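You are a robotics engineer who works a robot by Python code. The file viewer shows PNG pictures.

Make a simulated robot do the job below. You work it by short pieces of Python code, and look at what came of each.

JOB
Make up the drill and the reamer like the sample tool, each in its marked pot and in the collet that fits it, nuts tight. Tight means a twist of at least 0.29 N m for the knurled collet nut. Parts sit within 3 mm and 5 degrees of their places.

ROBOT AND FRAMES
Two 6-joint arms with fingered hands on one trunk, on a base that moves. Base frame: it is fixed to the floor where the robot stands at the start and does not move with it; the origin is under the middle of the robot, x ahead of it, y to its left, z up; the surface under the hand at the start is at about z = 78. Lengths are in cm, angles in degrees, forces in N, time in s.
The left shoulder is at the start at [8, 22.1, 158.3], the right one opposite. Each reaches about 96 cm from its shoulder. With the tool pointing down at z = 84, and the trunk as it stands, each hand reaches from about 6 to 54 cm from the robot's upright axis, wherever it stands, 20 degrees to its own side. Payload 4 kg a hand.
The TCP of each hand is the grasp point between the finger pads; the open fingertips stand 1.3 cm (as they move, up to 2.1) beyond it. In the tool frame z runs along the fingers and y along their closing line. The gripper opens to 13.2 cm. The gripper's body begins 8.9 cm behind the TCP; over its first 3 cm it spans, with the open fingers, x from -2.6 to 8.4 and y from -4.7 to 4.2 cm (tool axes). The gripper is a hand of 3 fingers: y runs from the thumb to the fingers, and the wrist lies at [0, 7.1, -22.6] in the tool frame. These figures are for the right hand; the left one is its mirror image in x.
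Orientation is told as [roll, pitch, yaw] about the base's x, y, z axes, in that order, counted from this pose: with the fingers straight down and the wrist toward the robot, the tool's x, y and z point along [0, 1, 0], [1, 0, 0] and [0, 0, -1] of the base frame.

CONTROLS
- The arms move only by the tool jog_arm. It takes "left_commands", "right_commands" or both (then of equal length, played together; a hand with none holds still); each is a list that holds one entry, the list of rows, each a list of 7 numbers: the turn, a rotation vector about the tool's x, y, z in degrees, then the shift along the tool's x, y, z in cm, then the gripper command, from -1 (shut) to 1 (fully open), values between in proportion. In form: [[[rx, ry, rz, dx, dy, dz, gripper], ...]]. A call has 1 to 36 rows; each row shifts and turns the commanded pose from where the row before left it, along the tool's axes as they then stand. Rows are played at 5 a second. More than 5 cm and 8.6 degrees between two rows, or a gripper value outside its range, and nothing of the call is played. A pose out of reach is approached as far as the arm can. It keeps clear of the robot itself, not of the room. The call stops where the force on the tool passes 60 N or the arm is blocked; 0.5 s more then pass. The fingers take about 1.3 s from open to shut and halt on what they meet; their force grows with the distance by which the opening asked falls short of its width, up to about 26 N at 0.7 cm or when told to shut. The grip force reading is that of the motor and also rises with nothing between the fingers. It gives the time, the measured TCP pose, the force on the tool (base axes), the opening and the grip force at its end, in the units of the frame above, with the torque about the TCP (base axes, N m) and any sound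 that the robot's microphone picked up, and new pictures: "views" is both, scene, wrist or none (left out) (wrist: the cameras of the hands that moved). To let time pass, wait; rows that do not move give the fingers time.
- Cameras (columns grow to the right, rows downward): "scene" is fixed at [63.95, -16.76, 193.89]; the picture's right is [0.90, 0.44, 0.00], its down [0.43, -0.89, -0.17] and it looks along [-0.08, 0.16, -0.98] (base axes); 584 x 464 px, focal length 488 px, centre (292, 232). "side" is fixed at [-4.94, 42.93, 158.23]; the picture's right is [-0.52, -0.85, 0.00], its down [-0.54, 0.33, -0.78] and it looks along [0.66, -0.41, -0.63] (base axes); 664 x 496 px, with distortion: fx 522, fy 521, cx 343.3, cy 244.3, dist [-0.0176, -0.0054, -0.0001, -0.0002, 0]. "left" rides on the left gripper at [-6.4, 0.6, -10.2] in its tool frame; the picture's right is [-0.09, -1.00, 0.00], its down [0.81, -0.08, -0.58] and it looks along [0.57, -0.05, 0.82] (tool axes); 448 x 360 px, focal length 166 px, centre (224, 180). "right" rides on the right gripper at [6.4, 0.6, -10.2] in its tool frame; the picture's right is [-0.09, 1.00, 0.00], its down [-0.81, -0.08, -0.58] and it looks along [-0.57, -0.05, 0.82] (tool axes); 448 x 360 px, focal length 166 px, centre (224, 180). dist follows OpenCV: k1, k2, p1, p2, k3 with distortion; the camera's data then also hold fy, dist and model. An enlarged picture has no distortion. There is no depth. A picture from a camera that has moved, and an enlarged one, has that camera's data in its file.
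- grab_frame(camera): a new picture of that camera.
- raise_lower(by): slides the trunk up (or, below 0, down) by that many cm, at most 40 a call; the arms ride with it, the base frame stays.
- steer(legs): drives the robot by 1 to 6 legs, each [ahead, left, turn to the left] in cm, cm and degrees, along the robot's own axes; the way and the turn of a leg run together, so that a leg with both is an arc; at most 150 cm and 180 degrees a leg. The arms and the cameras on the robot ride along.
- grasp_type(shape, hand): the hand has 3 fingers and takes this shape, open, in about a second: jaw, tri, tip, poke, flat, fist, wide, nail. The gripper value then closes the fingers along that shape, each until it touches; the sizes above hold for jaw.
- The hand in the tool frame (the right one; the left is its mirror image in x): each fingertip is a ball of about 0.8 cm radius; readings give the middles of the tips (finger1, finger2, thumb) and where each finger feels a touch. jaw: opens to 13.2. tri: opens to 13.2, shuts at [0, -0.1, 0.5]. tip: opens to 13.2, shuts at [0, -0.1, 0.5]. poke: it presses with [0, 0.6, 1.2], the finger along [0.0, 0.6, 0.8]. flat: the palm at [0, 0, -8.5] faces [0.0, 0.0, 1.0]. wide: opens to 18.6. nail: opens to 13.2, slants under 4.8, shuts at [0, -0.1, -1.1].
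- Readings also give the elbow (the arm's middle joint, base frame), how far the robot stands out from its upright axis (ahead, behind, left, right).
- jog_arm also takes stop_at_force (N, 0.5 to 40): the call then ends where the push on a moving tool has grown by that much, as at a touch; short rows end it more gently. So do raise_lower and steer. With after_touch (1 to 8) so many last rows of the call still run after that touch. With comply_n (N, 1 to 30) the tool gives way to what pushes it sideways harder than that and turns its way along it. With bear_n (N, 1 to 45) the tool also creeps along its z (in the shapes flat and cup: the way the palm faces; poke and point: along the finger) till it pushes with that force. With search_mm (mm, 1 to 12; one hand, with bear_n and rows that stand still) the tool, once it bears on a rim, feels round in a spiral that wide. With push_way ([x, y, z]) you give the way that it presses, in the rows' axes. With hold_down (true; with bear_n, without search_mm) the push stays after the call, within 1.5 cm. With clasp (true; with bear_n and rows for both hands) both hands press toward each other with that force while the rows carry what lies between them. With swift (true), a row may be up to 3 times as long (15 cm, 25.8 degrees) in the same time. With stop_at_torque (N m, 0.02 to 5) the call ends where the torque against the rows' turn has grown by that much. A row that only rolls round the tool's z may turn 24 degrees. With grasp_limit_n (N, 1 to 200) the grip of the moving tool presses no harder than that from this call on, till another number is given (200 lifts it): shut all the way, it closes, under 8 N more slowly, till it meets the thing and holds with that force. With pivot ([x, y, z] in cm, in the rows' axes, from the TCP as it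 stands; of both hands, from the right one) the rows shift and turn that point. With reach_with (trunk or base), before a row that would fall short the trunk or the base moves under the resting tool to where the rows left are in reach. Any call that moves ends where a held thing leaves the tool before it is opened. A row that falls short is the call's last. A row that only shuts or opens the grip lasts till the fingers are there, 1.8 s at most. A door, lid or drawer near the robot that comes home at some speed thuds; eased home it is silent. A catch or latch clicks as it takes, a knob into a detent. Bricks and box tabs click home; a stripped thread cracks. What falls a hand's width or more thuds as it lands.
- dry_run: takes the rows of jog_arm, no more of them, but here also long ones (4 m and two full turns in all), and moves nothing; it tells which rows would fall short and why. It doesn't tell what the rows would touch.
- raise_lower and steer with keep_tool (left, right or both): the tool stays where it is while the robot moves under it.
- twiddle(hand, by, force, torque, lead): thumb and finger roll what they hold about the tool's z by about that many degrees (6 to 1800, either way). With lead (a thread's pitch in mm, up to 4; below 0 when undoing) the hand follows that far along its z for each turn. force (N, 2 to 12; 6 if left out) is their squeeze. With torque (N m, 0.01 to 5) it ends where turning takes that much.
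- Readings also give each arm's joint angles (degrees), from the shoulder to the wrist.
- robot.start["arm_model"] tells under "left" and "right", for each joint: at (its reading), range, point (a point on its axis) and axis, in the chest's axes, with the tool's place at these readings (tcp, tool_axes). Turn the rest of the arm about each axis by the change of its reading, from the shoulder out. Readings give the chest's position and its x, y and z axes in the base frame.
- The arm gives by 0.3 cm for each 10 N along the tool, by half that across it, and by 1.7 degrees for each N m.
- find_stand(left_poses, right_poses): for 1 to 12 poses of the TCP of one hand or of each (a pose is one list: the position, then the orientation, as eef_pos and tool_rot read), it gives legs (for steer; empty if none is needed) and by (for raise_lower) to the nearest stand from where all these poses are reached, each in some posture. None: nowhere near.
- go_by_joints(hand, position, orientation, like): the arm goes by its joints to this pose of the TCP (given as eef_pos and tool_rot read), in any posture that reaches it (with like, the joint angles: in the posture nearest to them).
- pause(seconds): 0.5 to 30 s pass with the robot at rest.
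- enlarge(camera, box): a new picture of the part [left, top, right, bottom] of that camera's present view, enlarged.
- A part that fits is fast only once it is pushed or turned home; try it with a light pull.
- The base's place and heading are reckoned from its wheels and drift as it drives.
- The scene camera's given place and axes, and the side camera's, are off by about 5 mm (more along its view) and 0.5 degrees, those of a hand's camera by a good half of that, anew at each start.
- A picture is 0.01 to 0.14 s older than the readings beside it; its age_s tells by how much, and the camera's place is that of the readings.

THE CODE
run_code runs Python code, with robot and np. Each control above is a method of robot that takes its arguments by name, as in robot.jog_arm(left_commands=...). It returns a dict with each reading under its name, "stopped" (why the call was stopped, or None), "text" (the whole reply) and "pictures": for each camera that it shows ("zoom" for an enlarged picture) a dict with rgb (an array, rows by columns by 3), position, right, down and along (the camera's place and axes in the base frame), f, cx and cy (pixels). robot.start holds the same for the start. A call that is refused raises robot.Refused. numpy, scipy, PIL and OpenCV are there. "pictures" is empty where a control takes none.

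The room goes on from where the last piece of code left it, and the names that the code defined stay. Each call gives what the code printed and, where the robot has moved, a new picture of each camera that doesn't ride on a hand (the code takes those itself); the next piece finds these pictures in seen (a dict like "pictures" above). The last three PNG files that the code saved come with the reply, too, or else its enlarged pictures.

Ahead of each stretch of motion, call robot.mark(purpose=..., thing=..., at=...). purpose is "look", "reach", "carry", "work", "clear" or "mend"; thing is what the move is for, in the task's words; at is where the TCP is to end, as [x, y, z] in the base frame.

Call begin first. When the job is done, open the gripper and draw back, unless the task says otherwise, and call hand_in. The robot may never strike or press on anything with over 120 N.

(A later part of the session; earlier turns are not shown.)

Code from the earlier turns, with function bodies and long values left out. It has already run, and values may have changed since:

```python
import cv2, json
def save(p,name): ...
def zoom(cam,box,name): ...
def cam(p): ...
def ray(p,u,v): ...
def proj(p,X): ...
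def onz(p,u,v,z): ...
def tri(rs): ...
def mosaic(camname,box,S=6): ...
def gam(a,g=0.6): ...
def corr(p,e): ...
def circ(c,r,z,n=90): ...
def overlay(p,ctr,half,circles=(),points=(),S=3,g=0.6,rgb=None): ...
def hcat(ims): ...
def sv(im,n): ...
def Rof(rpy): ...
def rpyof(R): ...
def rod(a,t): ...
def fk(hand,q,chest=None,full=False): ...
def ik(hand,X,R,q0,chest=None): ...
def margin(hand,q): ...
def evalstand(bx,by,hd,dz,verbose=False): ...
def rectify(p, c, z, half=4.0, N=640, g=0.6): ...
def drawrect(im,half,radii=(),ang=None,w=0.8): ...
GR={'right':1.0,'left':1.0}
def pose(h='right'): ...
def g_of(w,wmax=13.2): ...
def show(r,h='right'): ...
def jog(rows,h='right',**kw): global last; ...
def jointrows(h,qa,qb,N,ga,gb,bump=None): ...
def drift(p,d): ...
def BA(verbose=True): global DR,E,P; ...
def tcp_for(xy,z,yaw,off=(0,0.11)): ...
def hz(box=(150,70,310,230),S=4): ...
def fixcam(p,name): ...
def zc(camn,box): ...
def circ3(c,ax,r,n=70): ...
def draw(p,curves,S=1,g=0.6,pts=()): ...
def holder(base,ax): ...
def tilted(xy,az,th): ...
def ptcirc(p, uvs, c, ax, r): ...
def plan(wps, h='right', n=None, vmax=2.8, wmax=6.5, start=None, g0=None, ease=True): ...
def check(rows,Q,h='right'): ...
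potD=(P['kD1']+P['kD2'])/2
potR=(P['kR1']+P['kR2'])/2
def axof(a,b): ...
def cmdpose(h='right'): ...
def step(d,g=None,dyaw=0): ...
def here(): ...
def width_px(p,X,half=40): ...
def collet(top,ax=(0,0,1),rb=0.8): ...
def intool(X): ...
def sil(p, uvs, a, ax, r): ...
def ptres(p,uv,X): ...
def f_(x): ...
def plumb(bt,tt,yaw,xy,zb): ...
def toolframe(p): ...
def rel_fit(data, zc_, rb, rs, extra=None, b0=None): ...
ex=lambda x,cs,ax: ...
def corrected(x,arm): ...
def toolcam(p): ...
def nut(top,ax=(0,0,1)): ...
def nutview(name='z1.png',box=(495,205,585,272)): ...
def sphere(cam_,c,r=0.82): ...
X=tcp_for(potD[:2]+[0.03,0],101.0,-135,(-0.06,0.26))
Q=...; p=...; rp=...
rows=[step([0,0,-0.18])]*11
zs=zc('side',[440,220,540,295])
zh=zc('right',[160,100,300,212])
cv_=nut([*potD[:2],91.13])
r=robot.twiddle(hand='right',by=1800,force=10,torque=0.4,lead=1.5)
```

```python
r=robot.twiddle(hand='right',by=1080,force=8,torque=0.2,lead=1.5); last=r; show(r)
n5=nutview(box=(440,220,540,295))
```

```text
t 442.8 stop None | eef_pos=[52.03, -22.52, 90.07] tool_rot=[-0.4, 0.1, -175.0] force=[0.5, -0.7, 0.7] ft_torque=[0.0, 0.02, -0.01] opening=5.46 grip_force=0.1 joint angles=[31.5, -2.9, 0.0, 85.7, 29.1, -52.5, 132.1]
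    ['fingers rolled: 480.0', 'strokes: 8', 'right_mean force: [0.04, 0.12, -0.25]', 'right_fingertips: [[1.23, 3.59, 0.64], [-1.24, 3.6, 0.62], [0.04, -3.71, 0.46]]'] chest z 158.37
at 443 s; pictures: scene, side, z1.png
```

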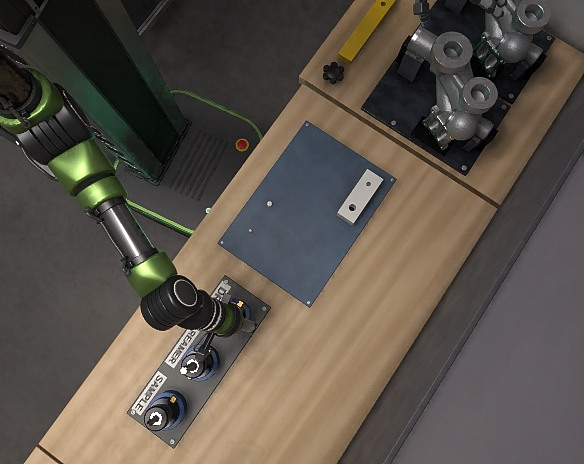

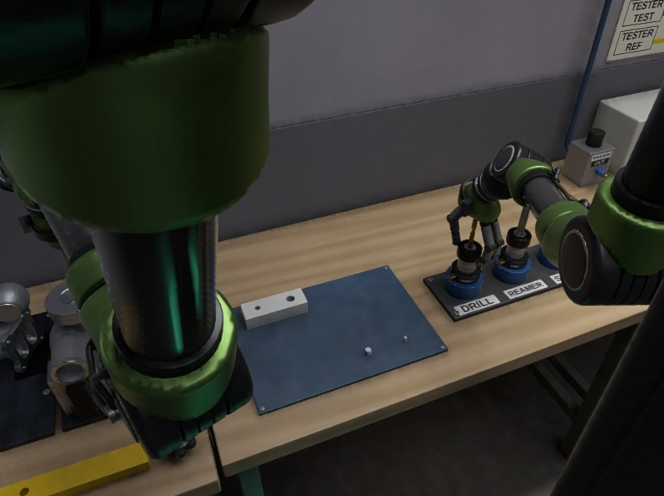

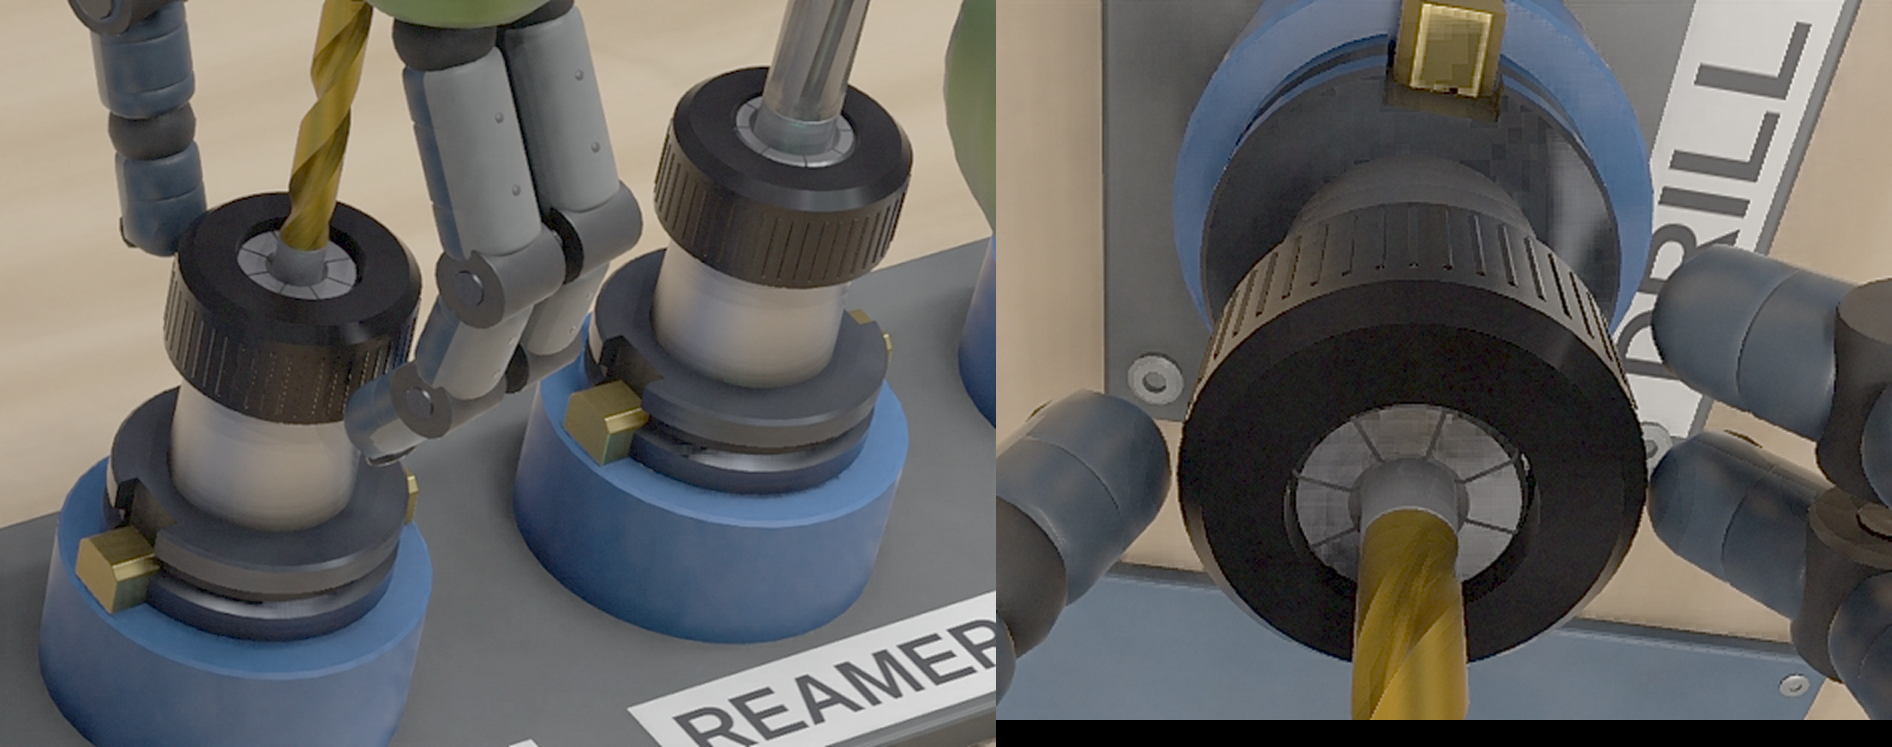

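```python
for k in range(3):
    r=robot.twiddle(hand='right',by=900,force=12,torque=0.4,lead=1.5); last=r; show(r)
    if r['stopped'] or k==1: break
n6=nutview(box=(440,220,540,295))
```

```text
t 509.9 stop None | eef_pos=[51.93, -22.56, 89.54] tool_rot=[-1.1, -0.1, -173.9] force=[0.0, 0.5, 0.9] ft_torque=[-0.02, -0.01, 0.01] opening=5.46 grip_force=0.1 joint angles=[31.9, -2.4, 0.0, 84.6, 30.4, -53.4, 130.4]
    ['fingers rolled: 480.0', 'strokes: 8', 'right_mean force: [0.26, 0.11, -0.19]', 'right_fingertips: [[1.18, 3.56, 0.53], [-1.21, 3.51, 0.6], [-0.03, -3.65, 0.45]]'] chest z 158.37
t 538.7 stop the twist at the wrist rose to the torque asked for | eef_pos=[52.07, -22.67, 89.58] tool_rot=[-1.1, 0.6, -125.1] force=[0.2, 0.1, 0.8] ft_torque=[0.03, 0.02, 0.0] opening=5.57 grip_force=0.0 joint angles=[35.6, 6.3, 0.0, 74.5, 40.9, -84.0, 84.3]
    ['fingers rolled: 82.0', 'strokes: 3', 'stopped: the twist at the wrist rose to the torque asked for', 'right_mean force: [0.05, 0.28, -0.18]', 'right_fingertips: [[1.24, 3.58, 0.51], [-1.21, 3.51, 0.6], [0.02, -3.63, 0.29]]'] chest z 158.37
at 539 s; pictures: scene, side, z1.png
```

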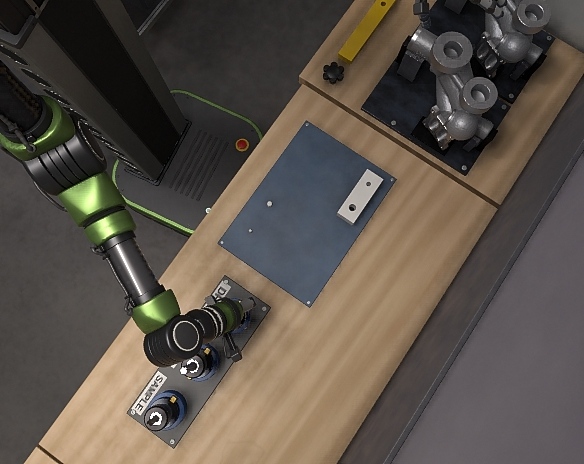

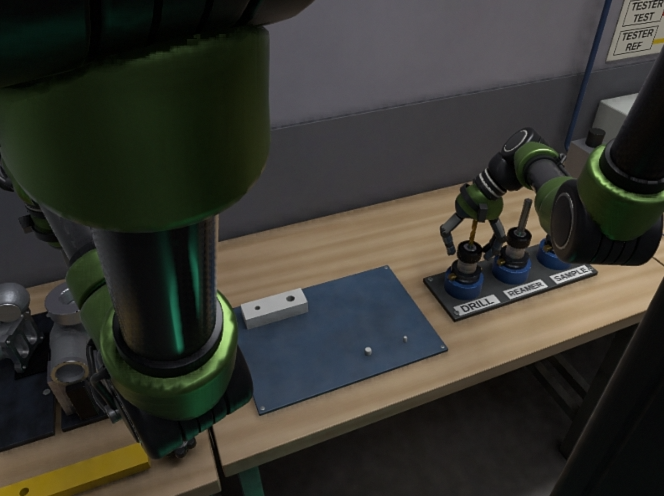

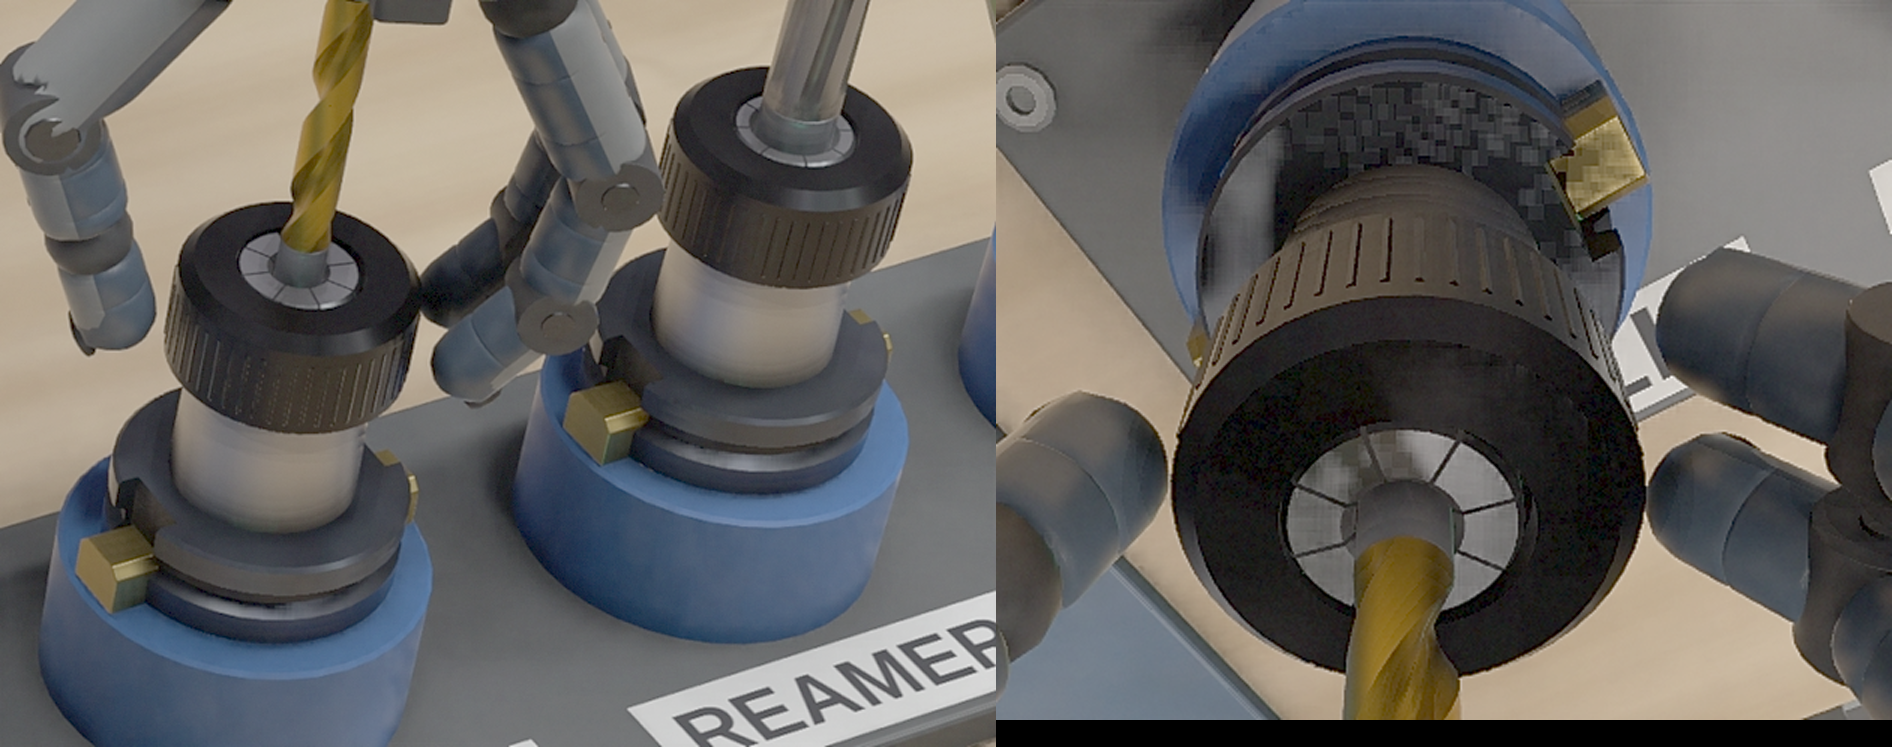

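```python
GR['right']=-1
r=jog([[0,0,0,0,0,0,-1]],grasp_limit_n=24)
k0=zc('right',[185,125,265,165])
r=jog([[0,0,1.2,0,0,0,-1]]*25,stop_at_torque=0.42)
k1=zc('right',[185,125,265,165])
sv(hcat([gam(k0['rgb'],.45),gam(k1['rgb'],.45)]),'z1.png')
```

```text
t 540.0 stop None | eef_pos=[52.1, -22.63, 89.54] tool_rot=[-1.1, 0.5, -125.0] force=[0.4, 1.0, -0.2] ft_torque=[-0.07, 0.08, 0.02] opening=4.28 grip_force=24.2 joint angles=[35.5, 6.3, 0.0, 74.4, 40.8, -83.9, 84.3]
    ["right joints allow a turn about the tool's z of: [70.0, -80.0]", 'right_mean force: [0.23, 0.28, 0.18]', 'right_fingertips: [[1.2, 2.88, 0.47], [-1.15, 2.87, 0.55], [-0.01, -3.02, 0.36]]', 'right_touch: [[0.85, 2.34, 0.54], [-0.99, 2.3, 0.45], [0.04, -2.41, 0.32]]'] chest z 158.37
t 541.5 stop stopped in row 5 (right hand): the torque grew by the amount asked; the commanded pose is now the measured one | eef_pos=[52.18, -22.57, 89.54] tool_rot=[-1.1, 0.1, -127.9] force=[-0.3, -0.5, 0.1] ft_torque=[-0.05, 0.06, 0.28] opening=4.28 grip_force=23.6 joint angles=[35.3, 5.7, 0.0, 75.2, 40.7, -82.0, 86.7]
    ["right joints allow a turn about the tool's z of: [70.0, -90.0]", 'stopped in row 5 (right hand): the torque grew by the amount asked; the commanded pose is now the measured one', 'right_fingertips: [[1.2, 2.88, 0.47], [-1.18, 2.95, 0.47], [-0.01, -3.02, 0.36]]', 'right_touch: [[0.84, 2.39, 0.53], [-0.97, 2.33, 0.53], [0.04, -2.34, 0.25]]'] chest z 158.37
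at 542 s; pictures: scene, side, z1.png
```

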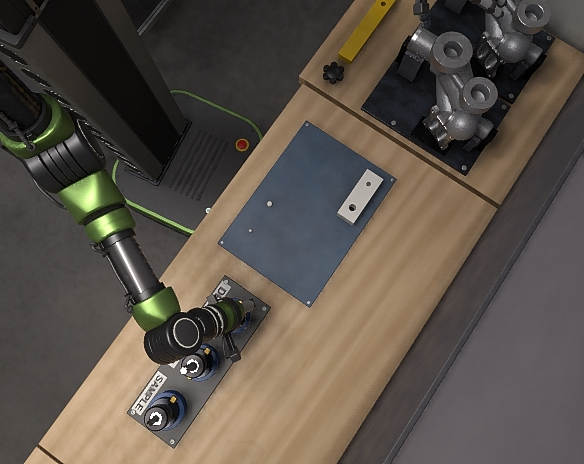

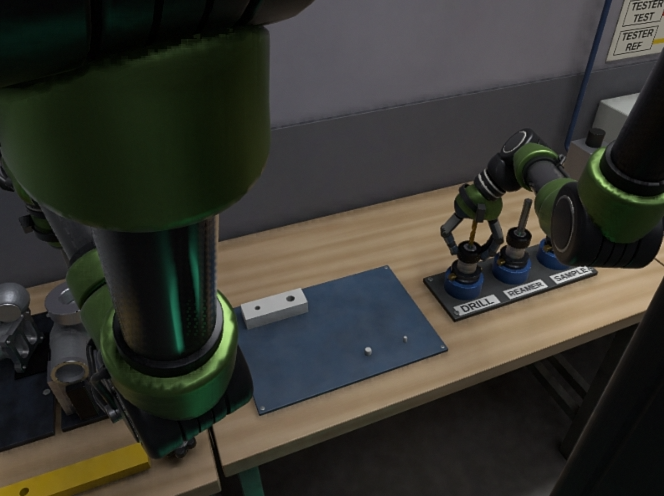

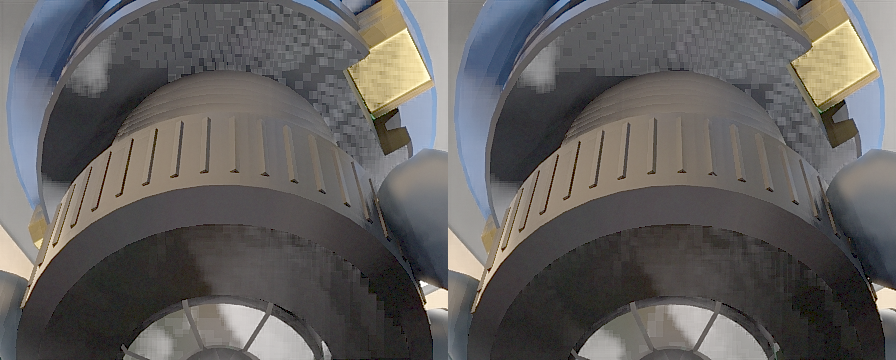

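```python
r=jog([[0,0,0.7,0,0,0,-1]]*3+[[0,0,0,0,0,0,-1]]*2)
k2=zc('right',[185,125,265,165])
sv(hcat([gam(k1['rgb'],.45),gam(k2['rgb'],.45)]),'z1.png')
```

```text
t 542.6 stop None | eef_pos=[52.17, -22.58, 89.54] tool_rot=[-0.9, 0.2, -129.7] force=[1.3, -0.6, 0.5] ft_torque=[-0.04, 0.05, 0.52] opening=4.28 grip_force=23.4 joint angles=[35.3, 5.2, 0.0, 75.8, 40.8, -80.8, 88.2]
    ["right joints allow a turn about the tool's z of: [70.0, -90.0]", 'right_mean force: [1.51, -1.11, 0.05]', 'right_fingertips: [[1.2, 2.88, 0.47], [-1.18, 2.95, 0.47], [-0.01, -3.02, 0.36]]', 'right_touch: [[0.88, 2.35, 0.38], [-1.07, 2.4, 0.52], [0.06, -2.5, 0.27]]'] chest z 158.37
at 543 s; pictures: scene, side, z1.png
```

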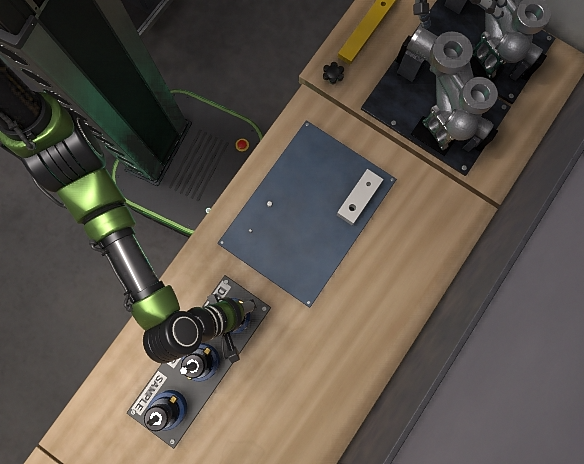

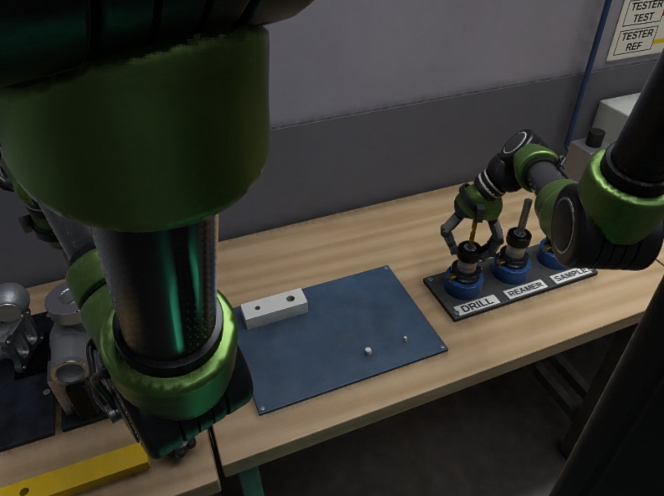

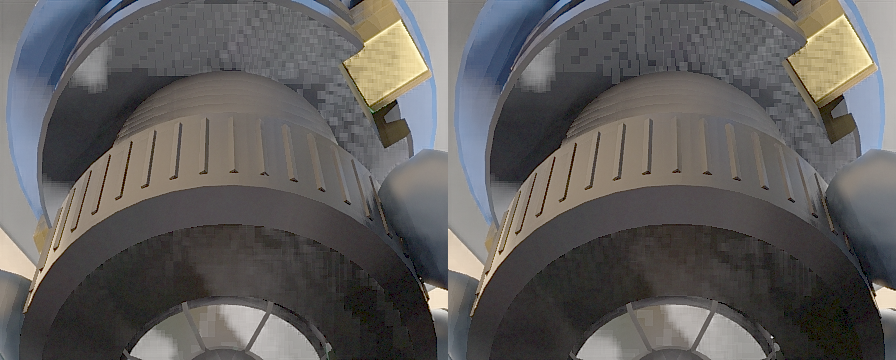

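```python
p,rp=here(); X=np.array([47,-14,107.])
robot.mark(purpose='clear',thing='collet nut on the drill holder',at=list(map(float,X)))
r=jog([[0,0,0,0,0,0,g_of(7.4)]],grasp_limit_n=200)
p,rp=here()
rows,Q=plan([(p+[0,0,2.5],[0,0,-130],None,0.8),(p+[0,0,11.5],-135,g_of(9),1.5),(X,-138,1.0,2.0)],start=(p,rp))
if check(rows,Q): r=jog(rows)
F1=mosaic('side',[430,185,600,315]); F2=mosaic('scene',[125,280,275,450])
f1=fixcam(F1,'side'); f2=fixcam(F2,'scene'); S_=P['snut']
cv_=nut([*potD[:2],90.55])[:2]+nut([*potR[:2],90.55])[:2]+nut([*S_[:2],90.55])[:2]
sv(draw(f1,cv_,1.5,pts=[[*potD[:2],98.1],[*potR[:2],98.95]]),'z1.png'); sv(draw(f2,cv_,1,pts=[[*potD[:2],98.1],[*potR[:2],98.95]]),'z2.png')
```

```text
t 544.0 stop None | eef_pos=[52.13, -22.56, 89.56] tool_rot=[-0.9, 0.1, -130.6] force=[-0.2, -1.1, -0.6] ft_torque=[0.0, 0.0, -0.01] opening=7.45 grip_force=0.1 joint angles=[35.4, 5.0, 0.0, 76.0, 40.9, -80.4, 88.8]
    ["right joints allow a turn about the tool's z of: [70.0, -90.0]", 'right_mean force: [0.26, -0.19, 0.16]', 'right_fingertips: [[1.25, 4.48, 0.48], [-1.15, 4.54, 0.5], [-0.03, -4.54, 0.42]]'] chest z 158.37
16 rows; margin 21 every row is in reach
t 547.7 stop None | eef_pos=[46.95, -14.13, 106.86] tool_rot=[0.2, 0.1, -138.0] force=[0.3, 0.5, 0.3] ft_torque=[0.04, -0.03, 0.01] opening=13.19 grip_force=0.0 joint angles=[27.6, -10.4, 0.0, 121.5, 37.2, -93.6, 118.8]
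    ["right joints allow a turn about the tool's z of: [50.0, -30.0]", 'right_fingertips: [[1.26, 7.41, 0.54], [-1.22, 7.34, 0.58], [-0.01, -7.45, 0.43]]'] chest z 158.32
at 548 s; pictures: scene, side, z1.png, z2.png
```

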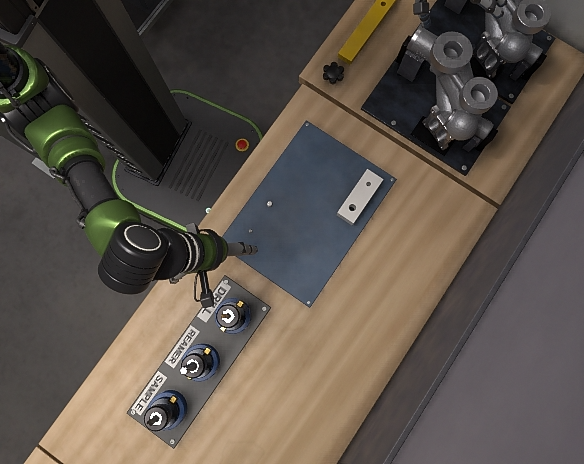

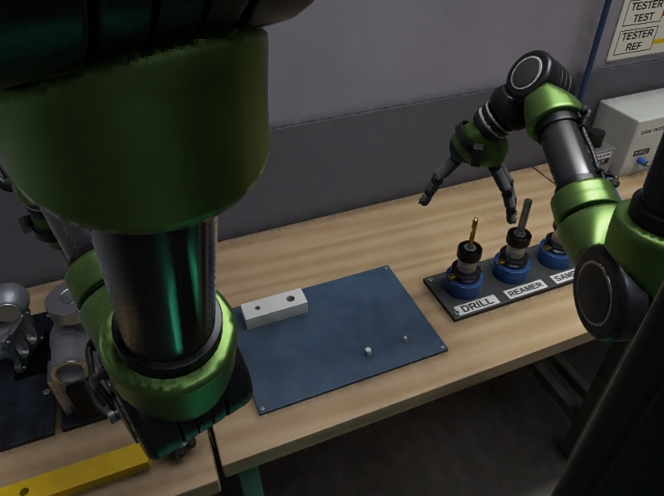

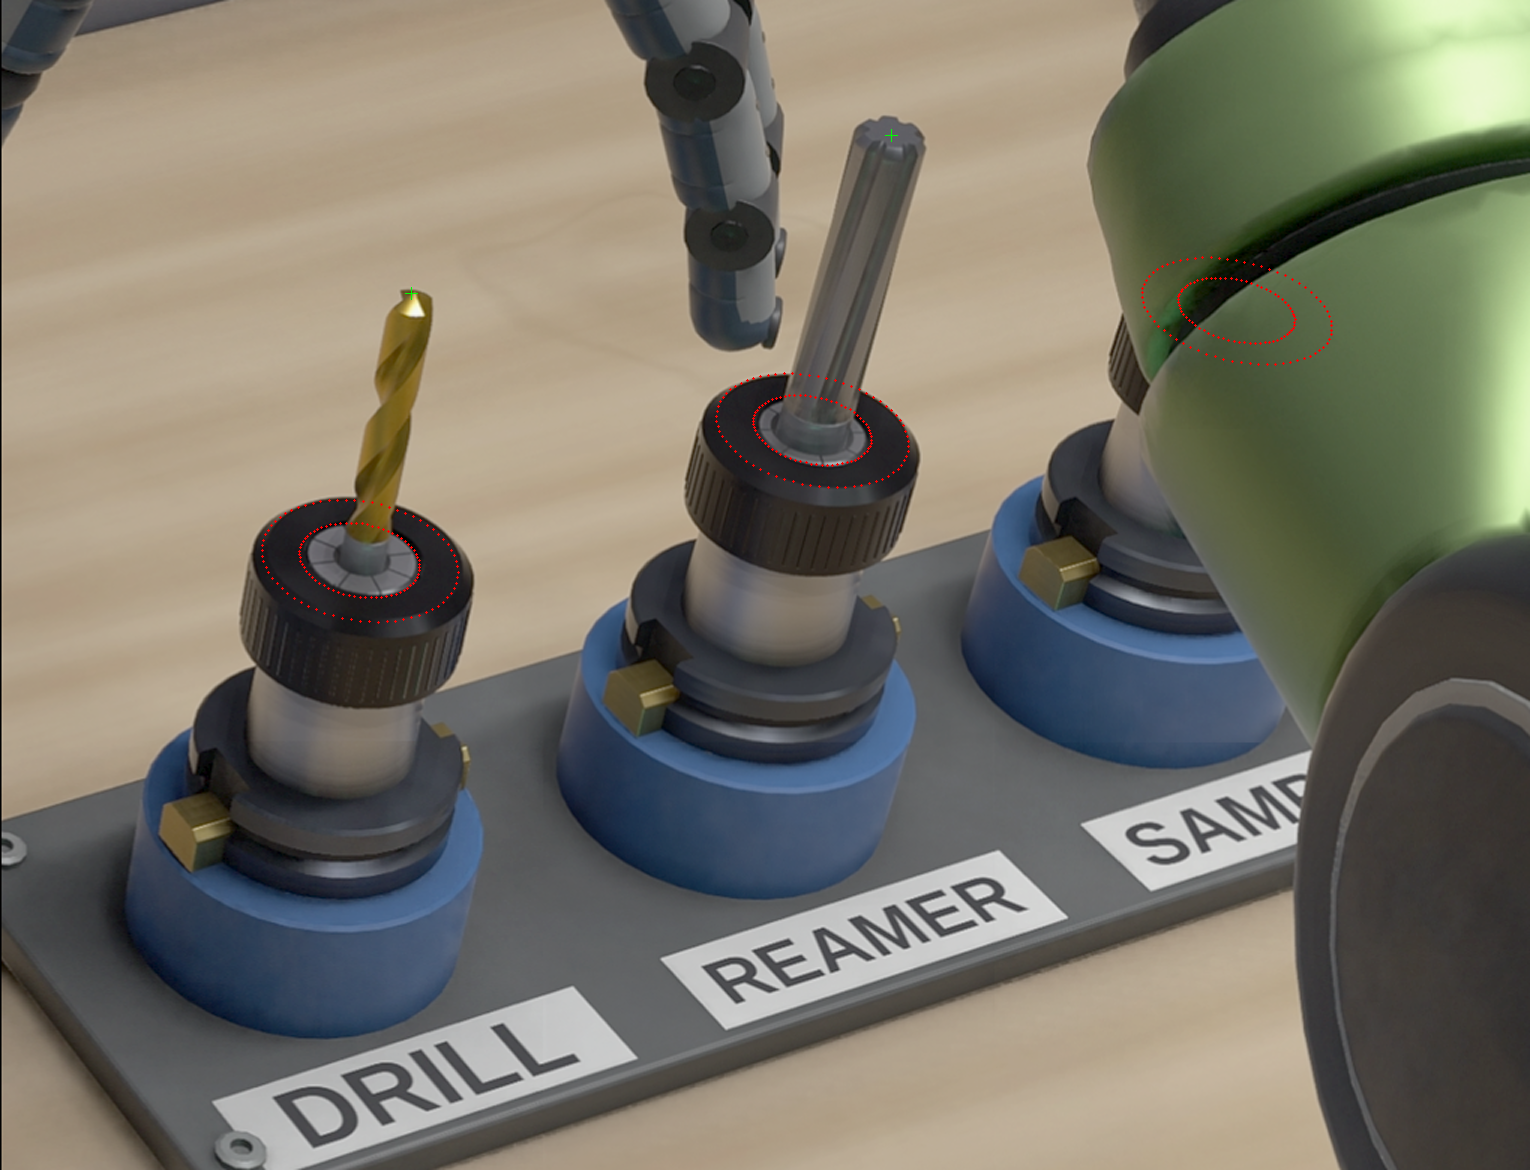

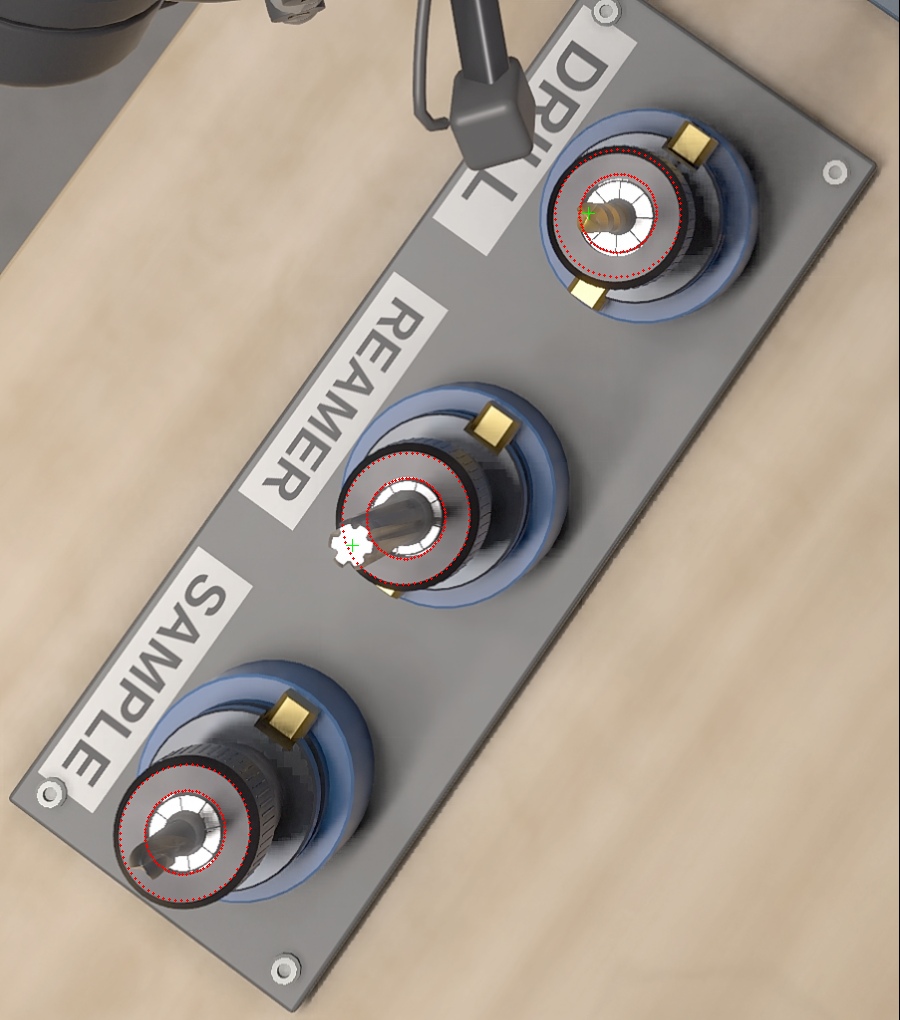

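Request:
hand_in()

```text
Handed in.
```

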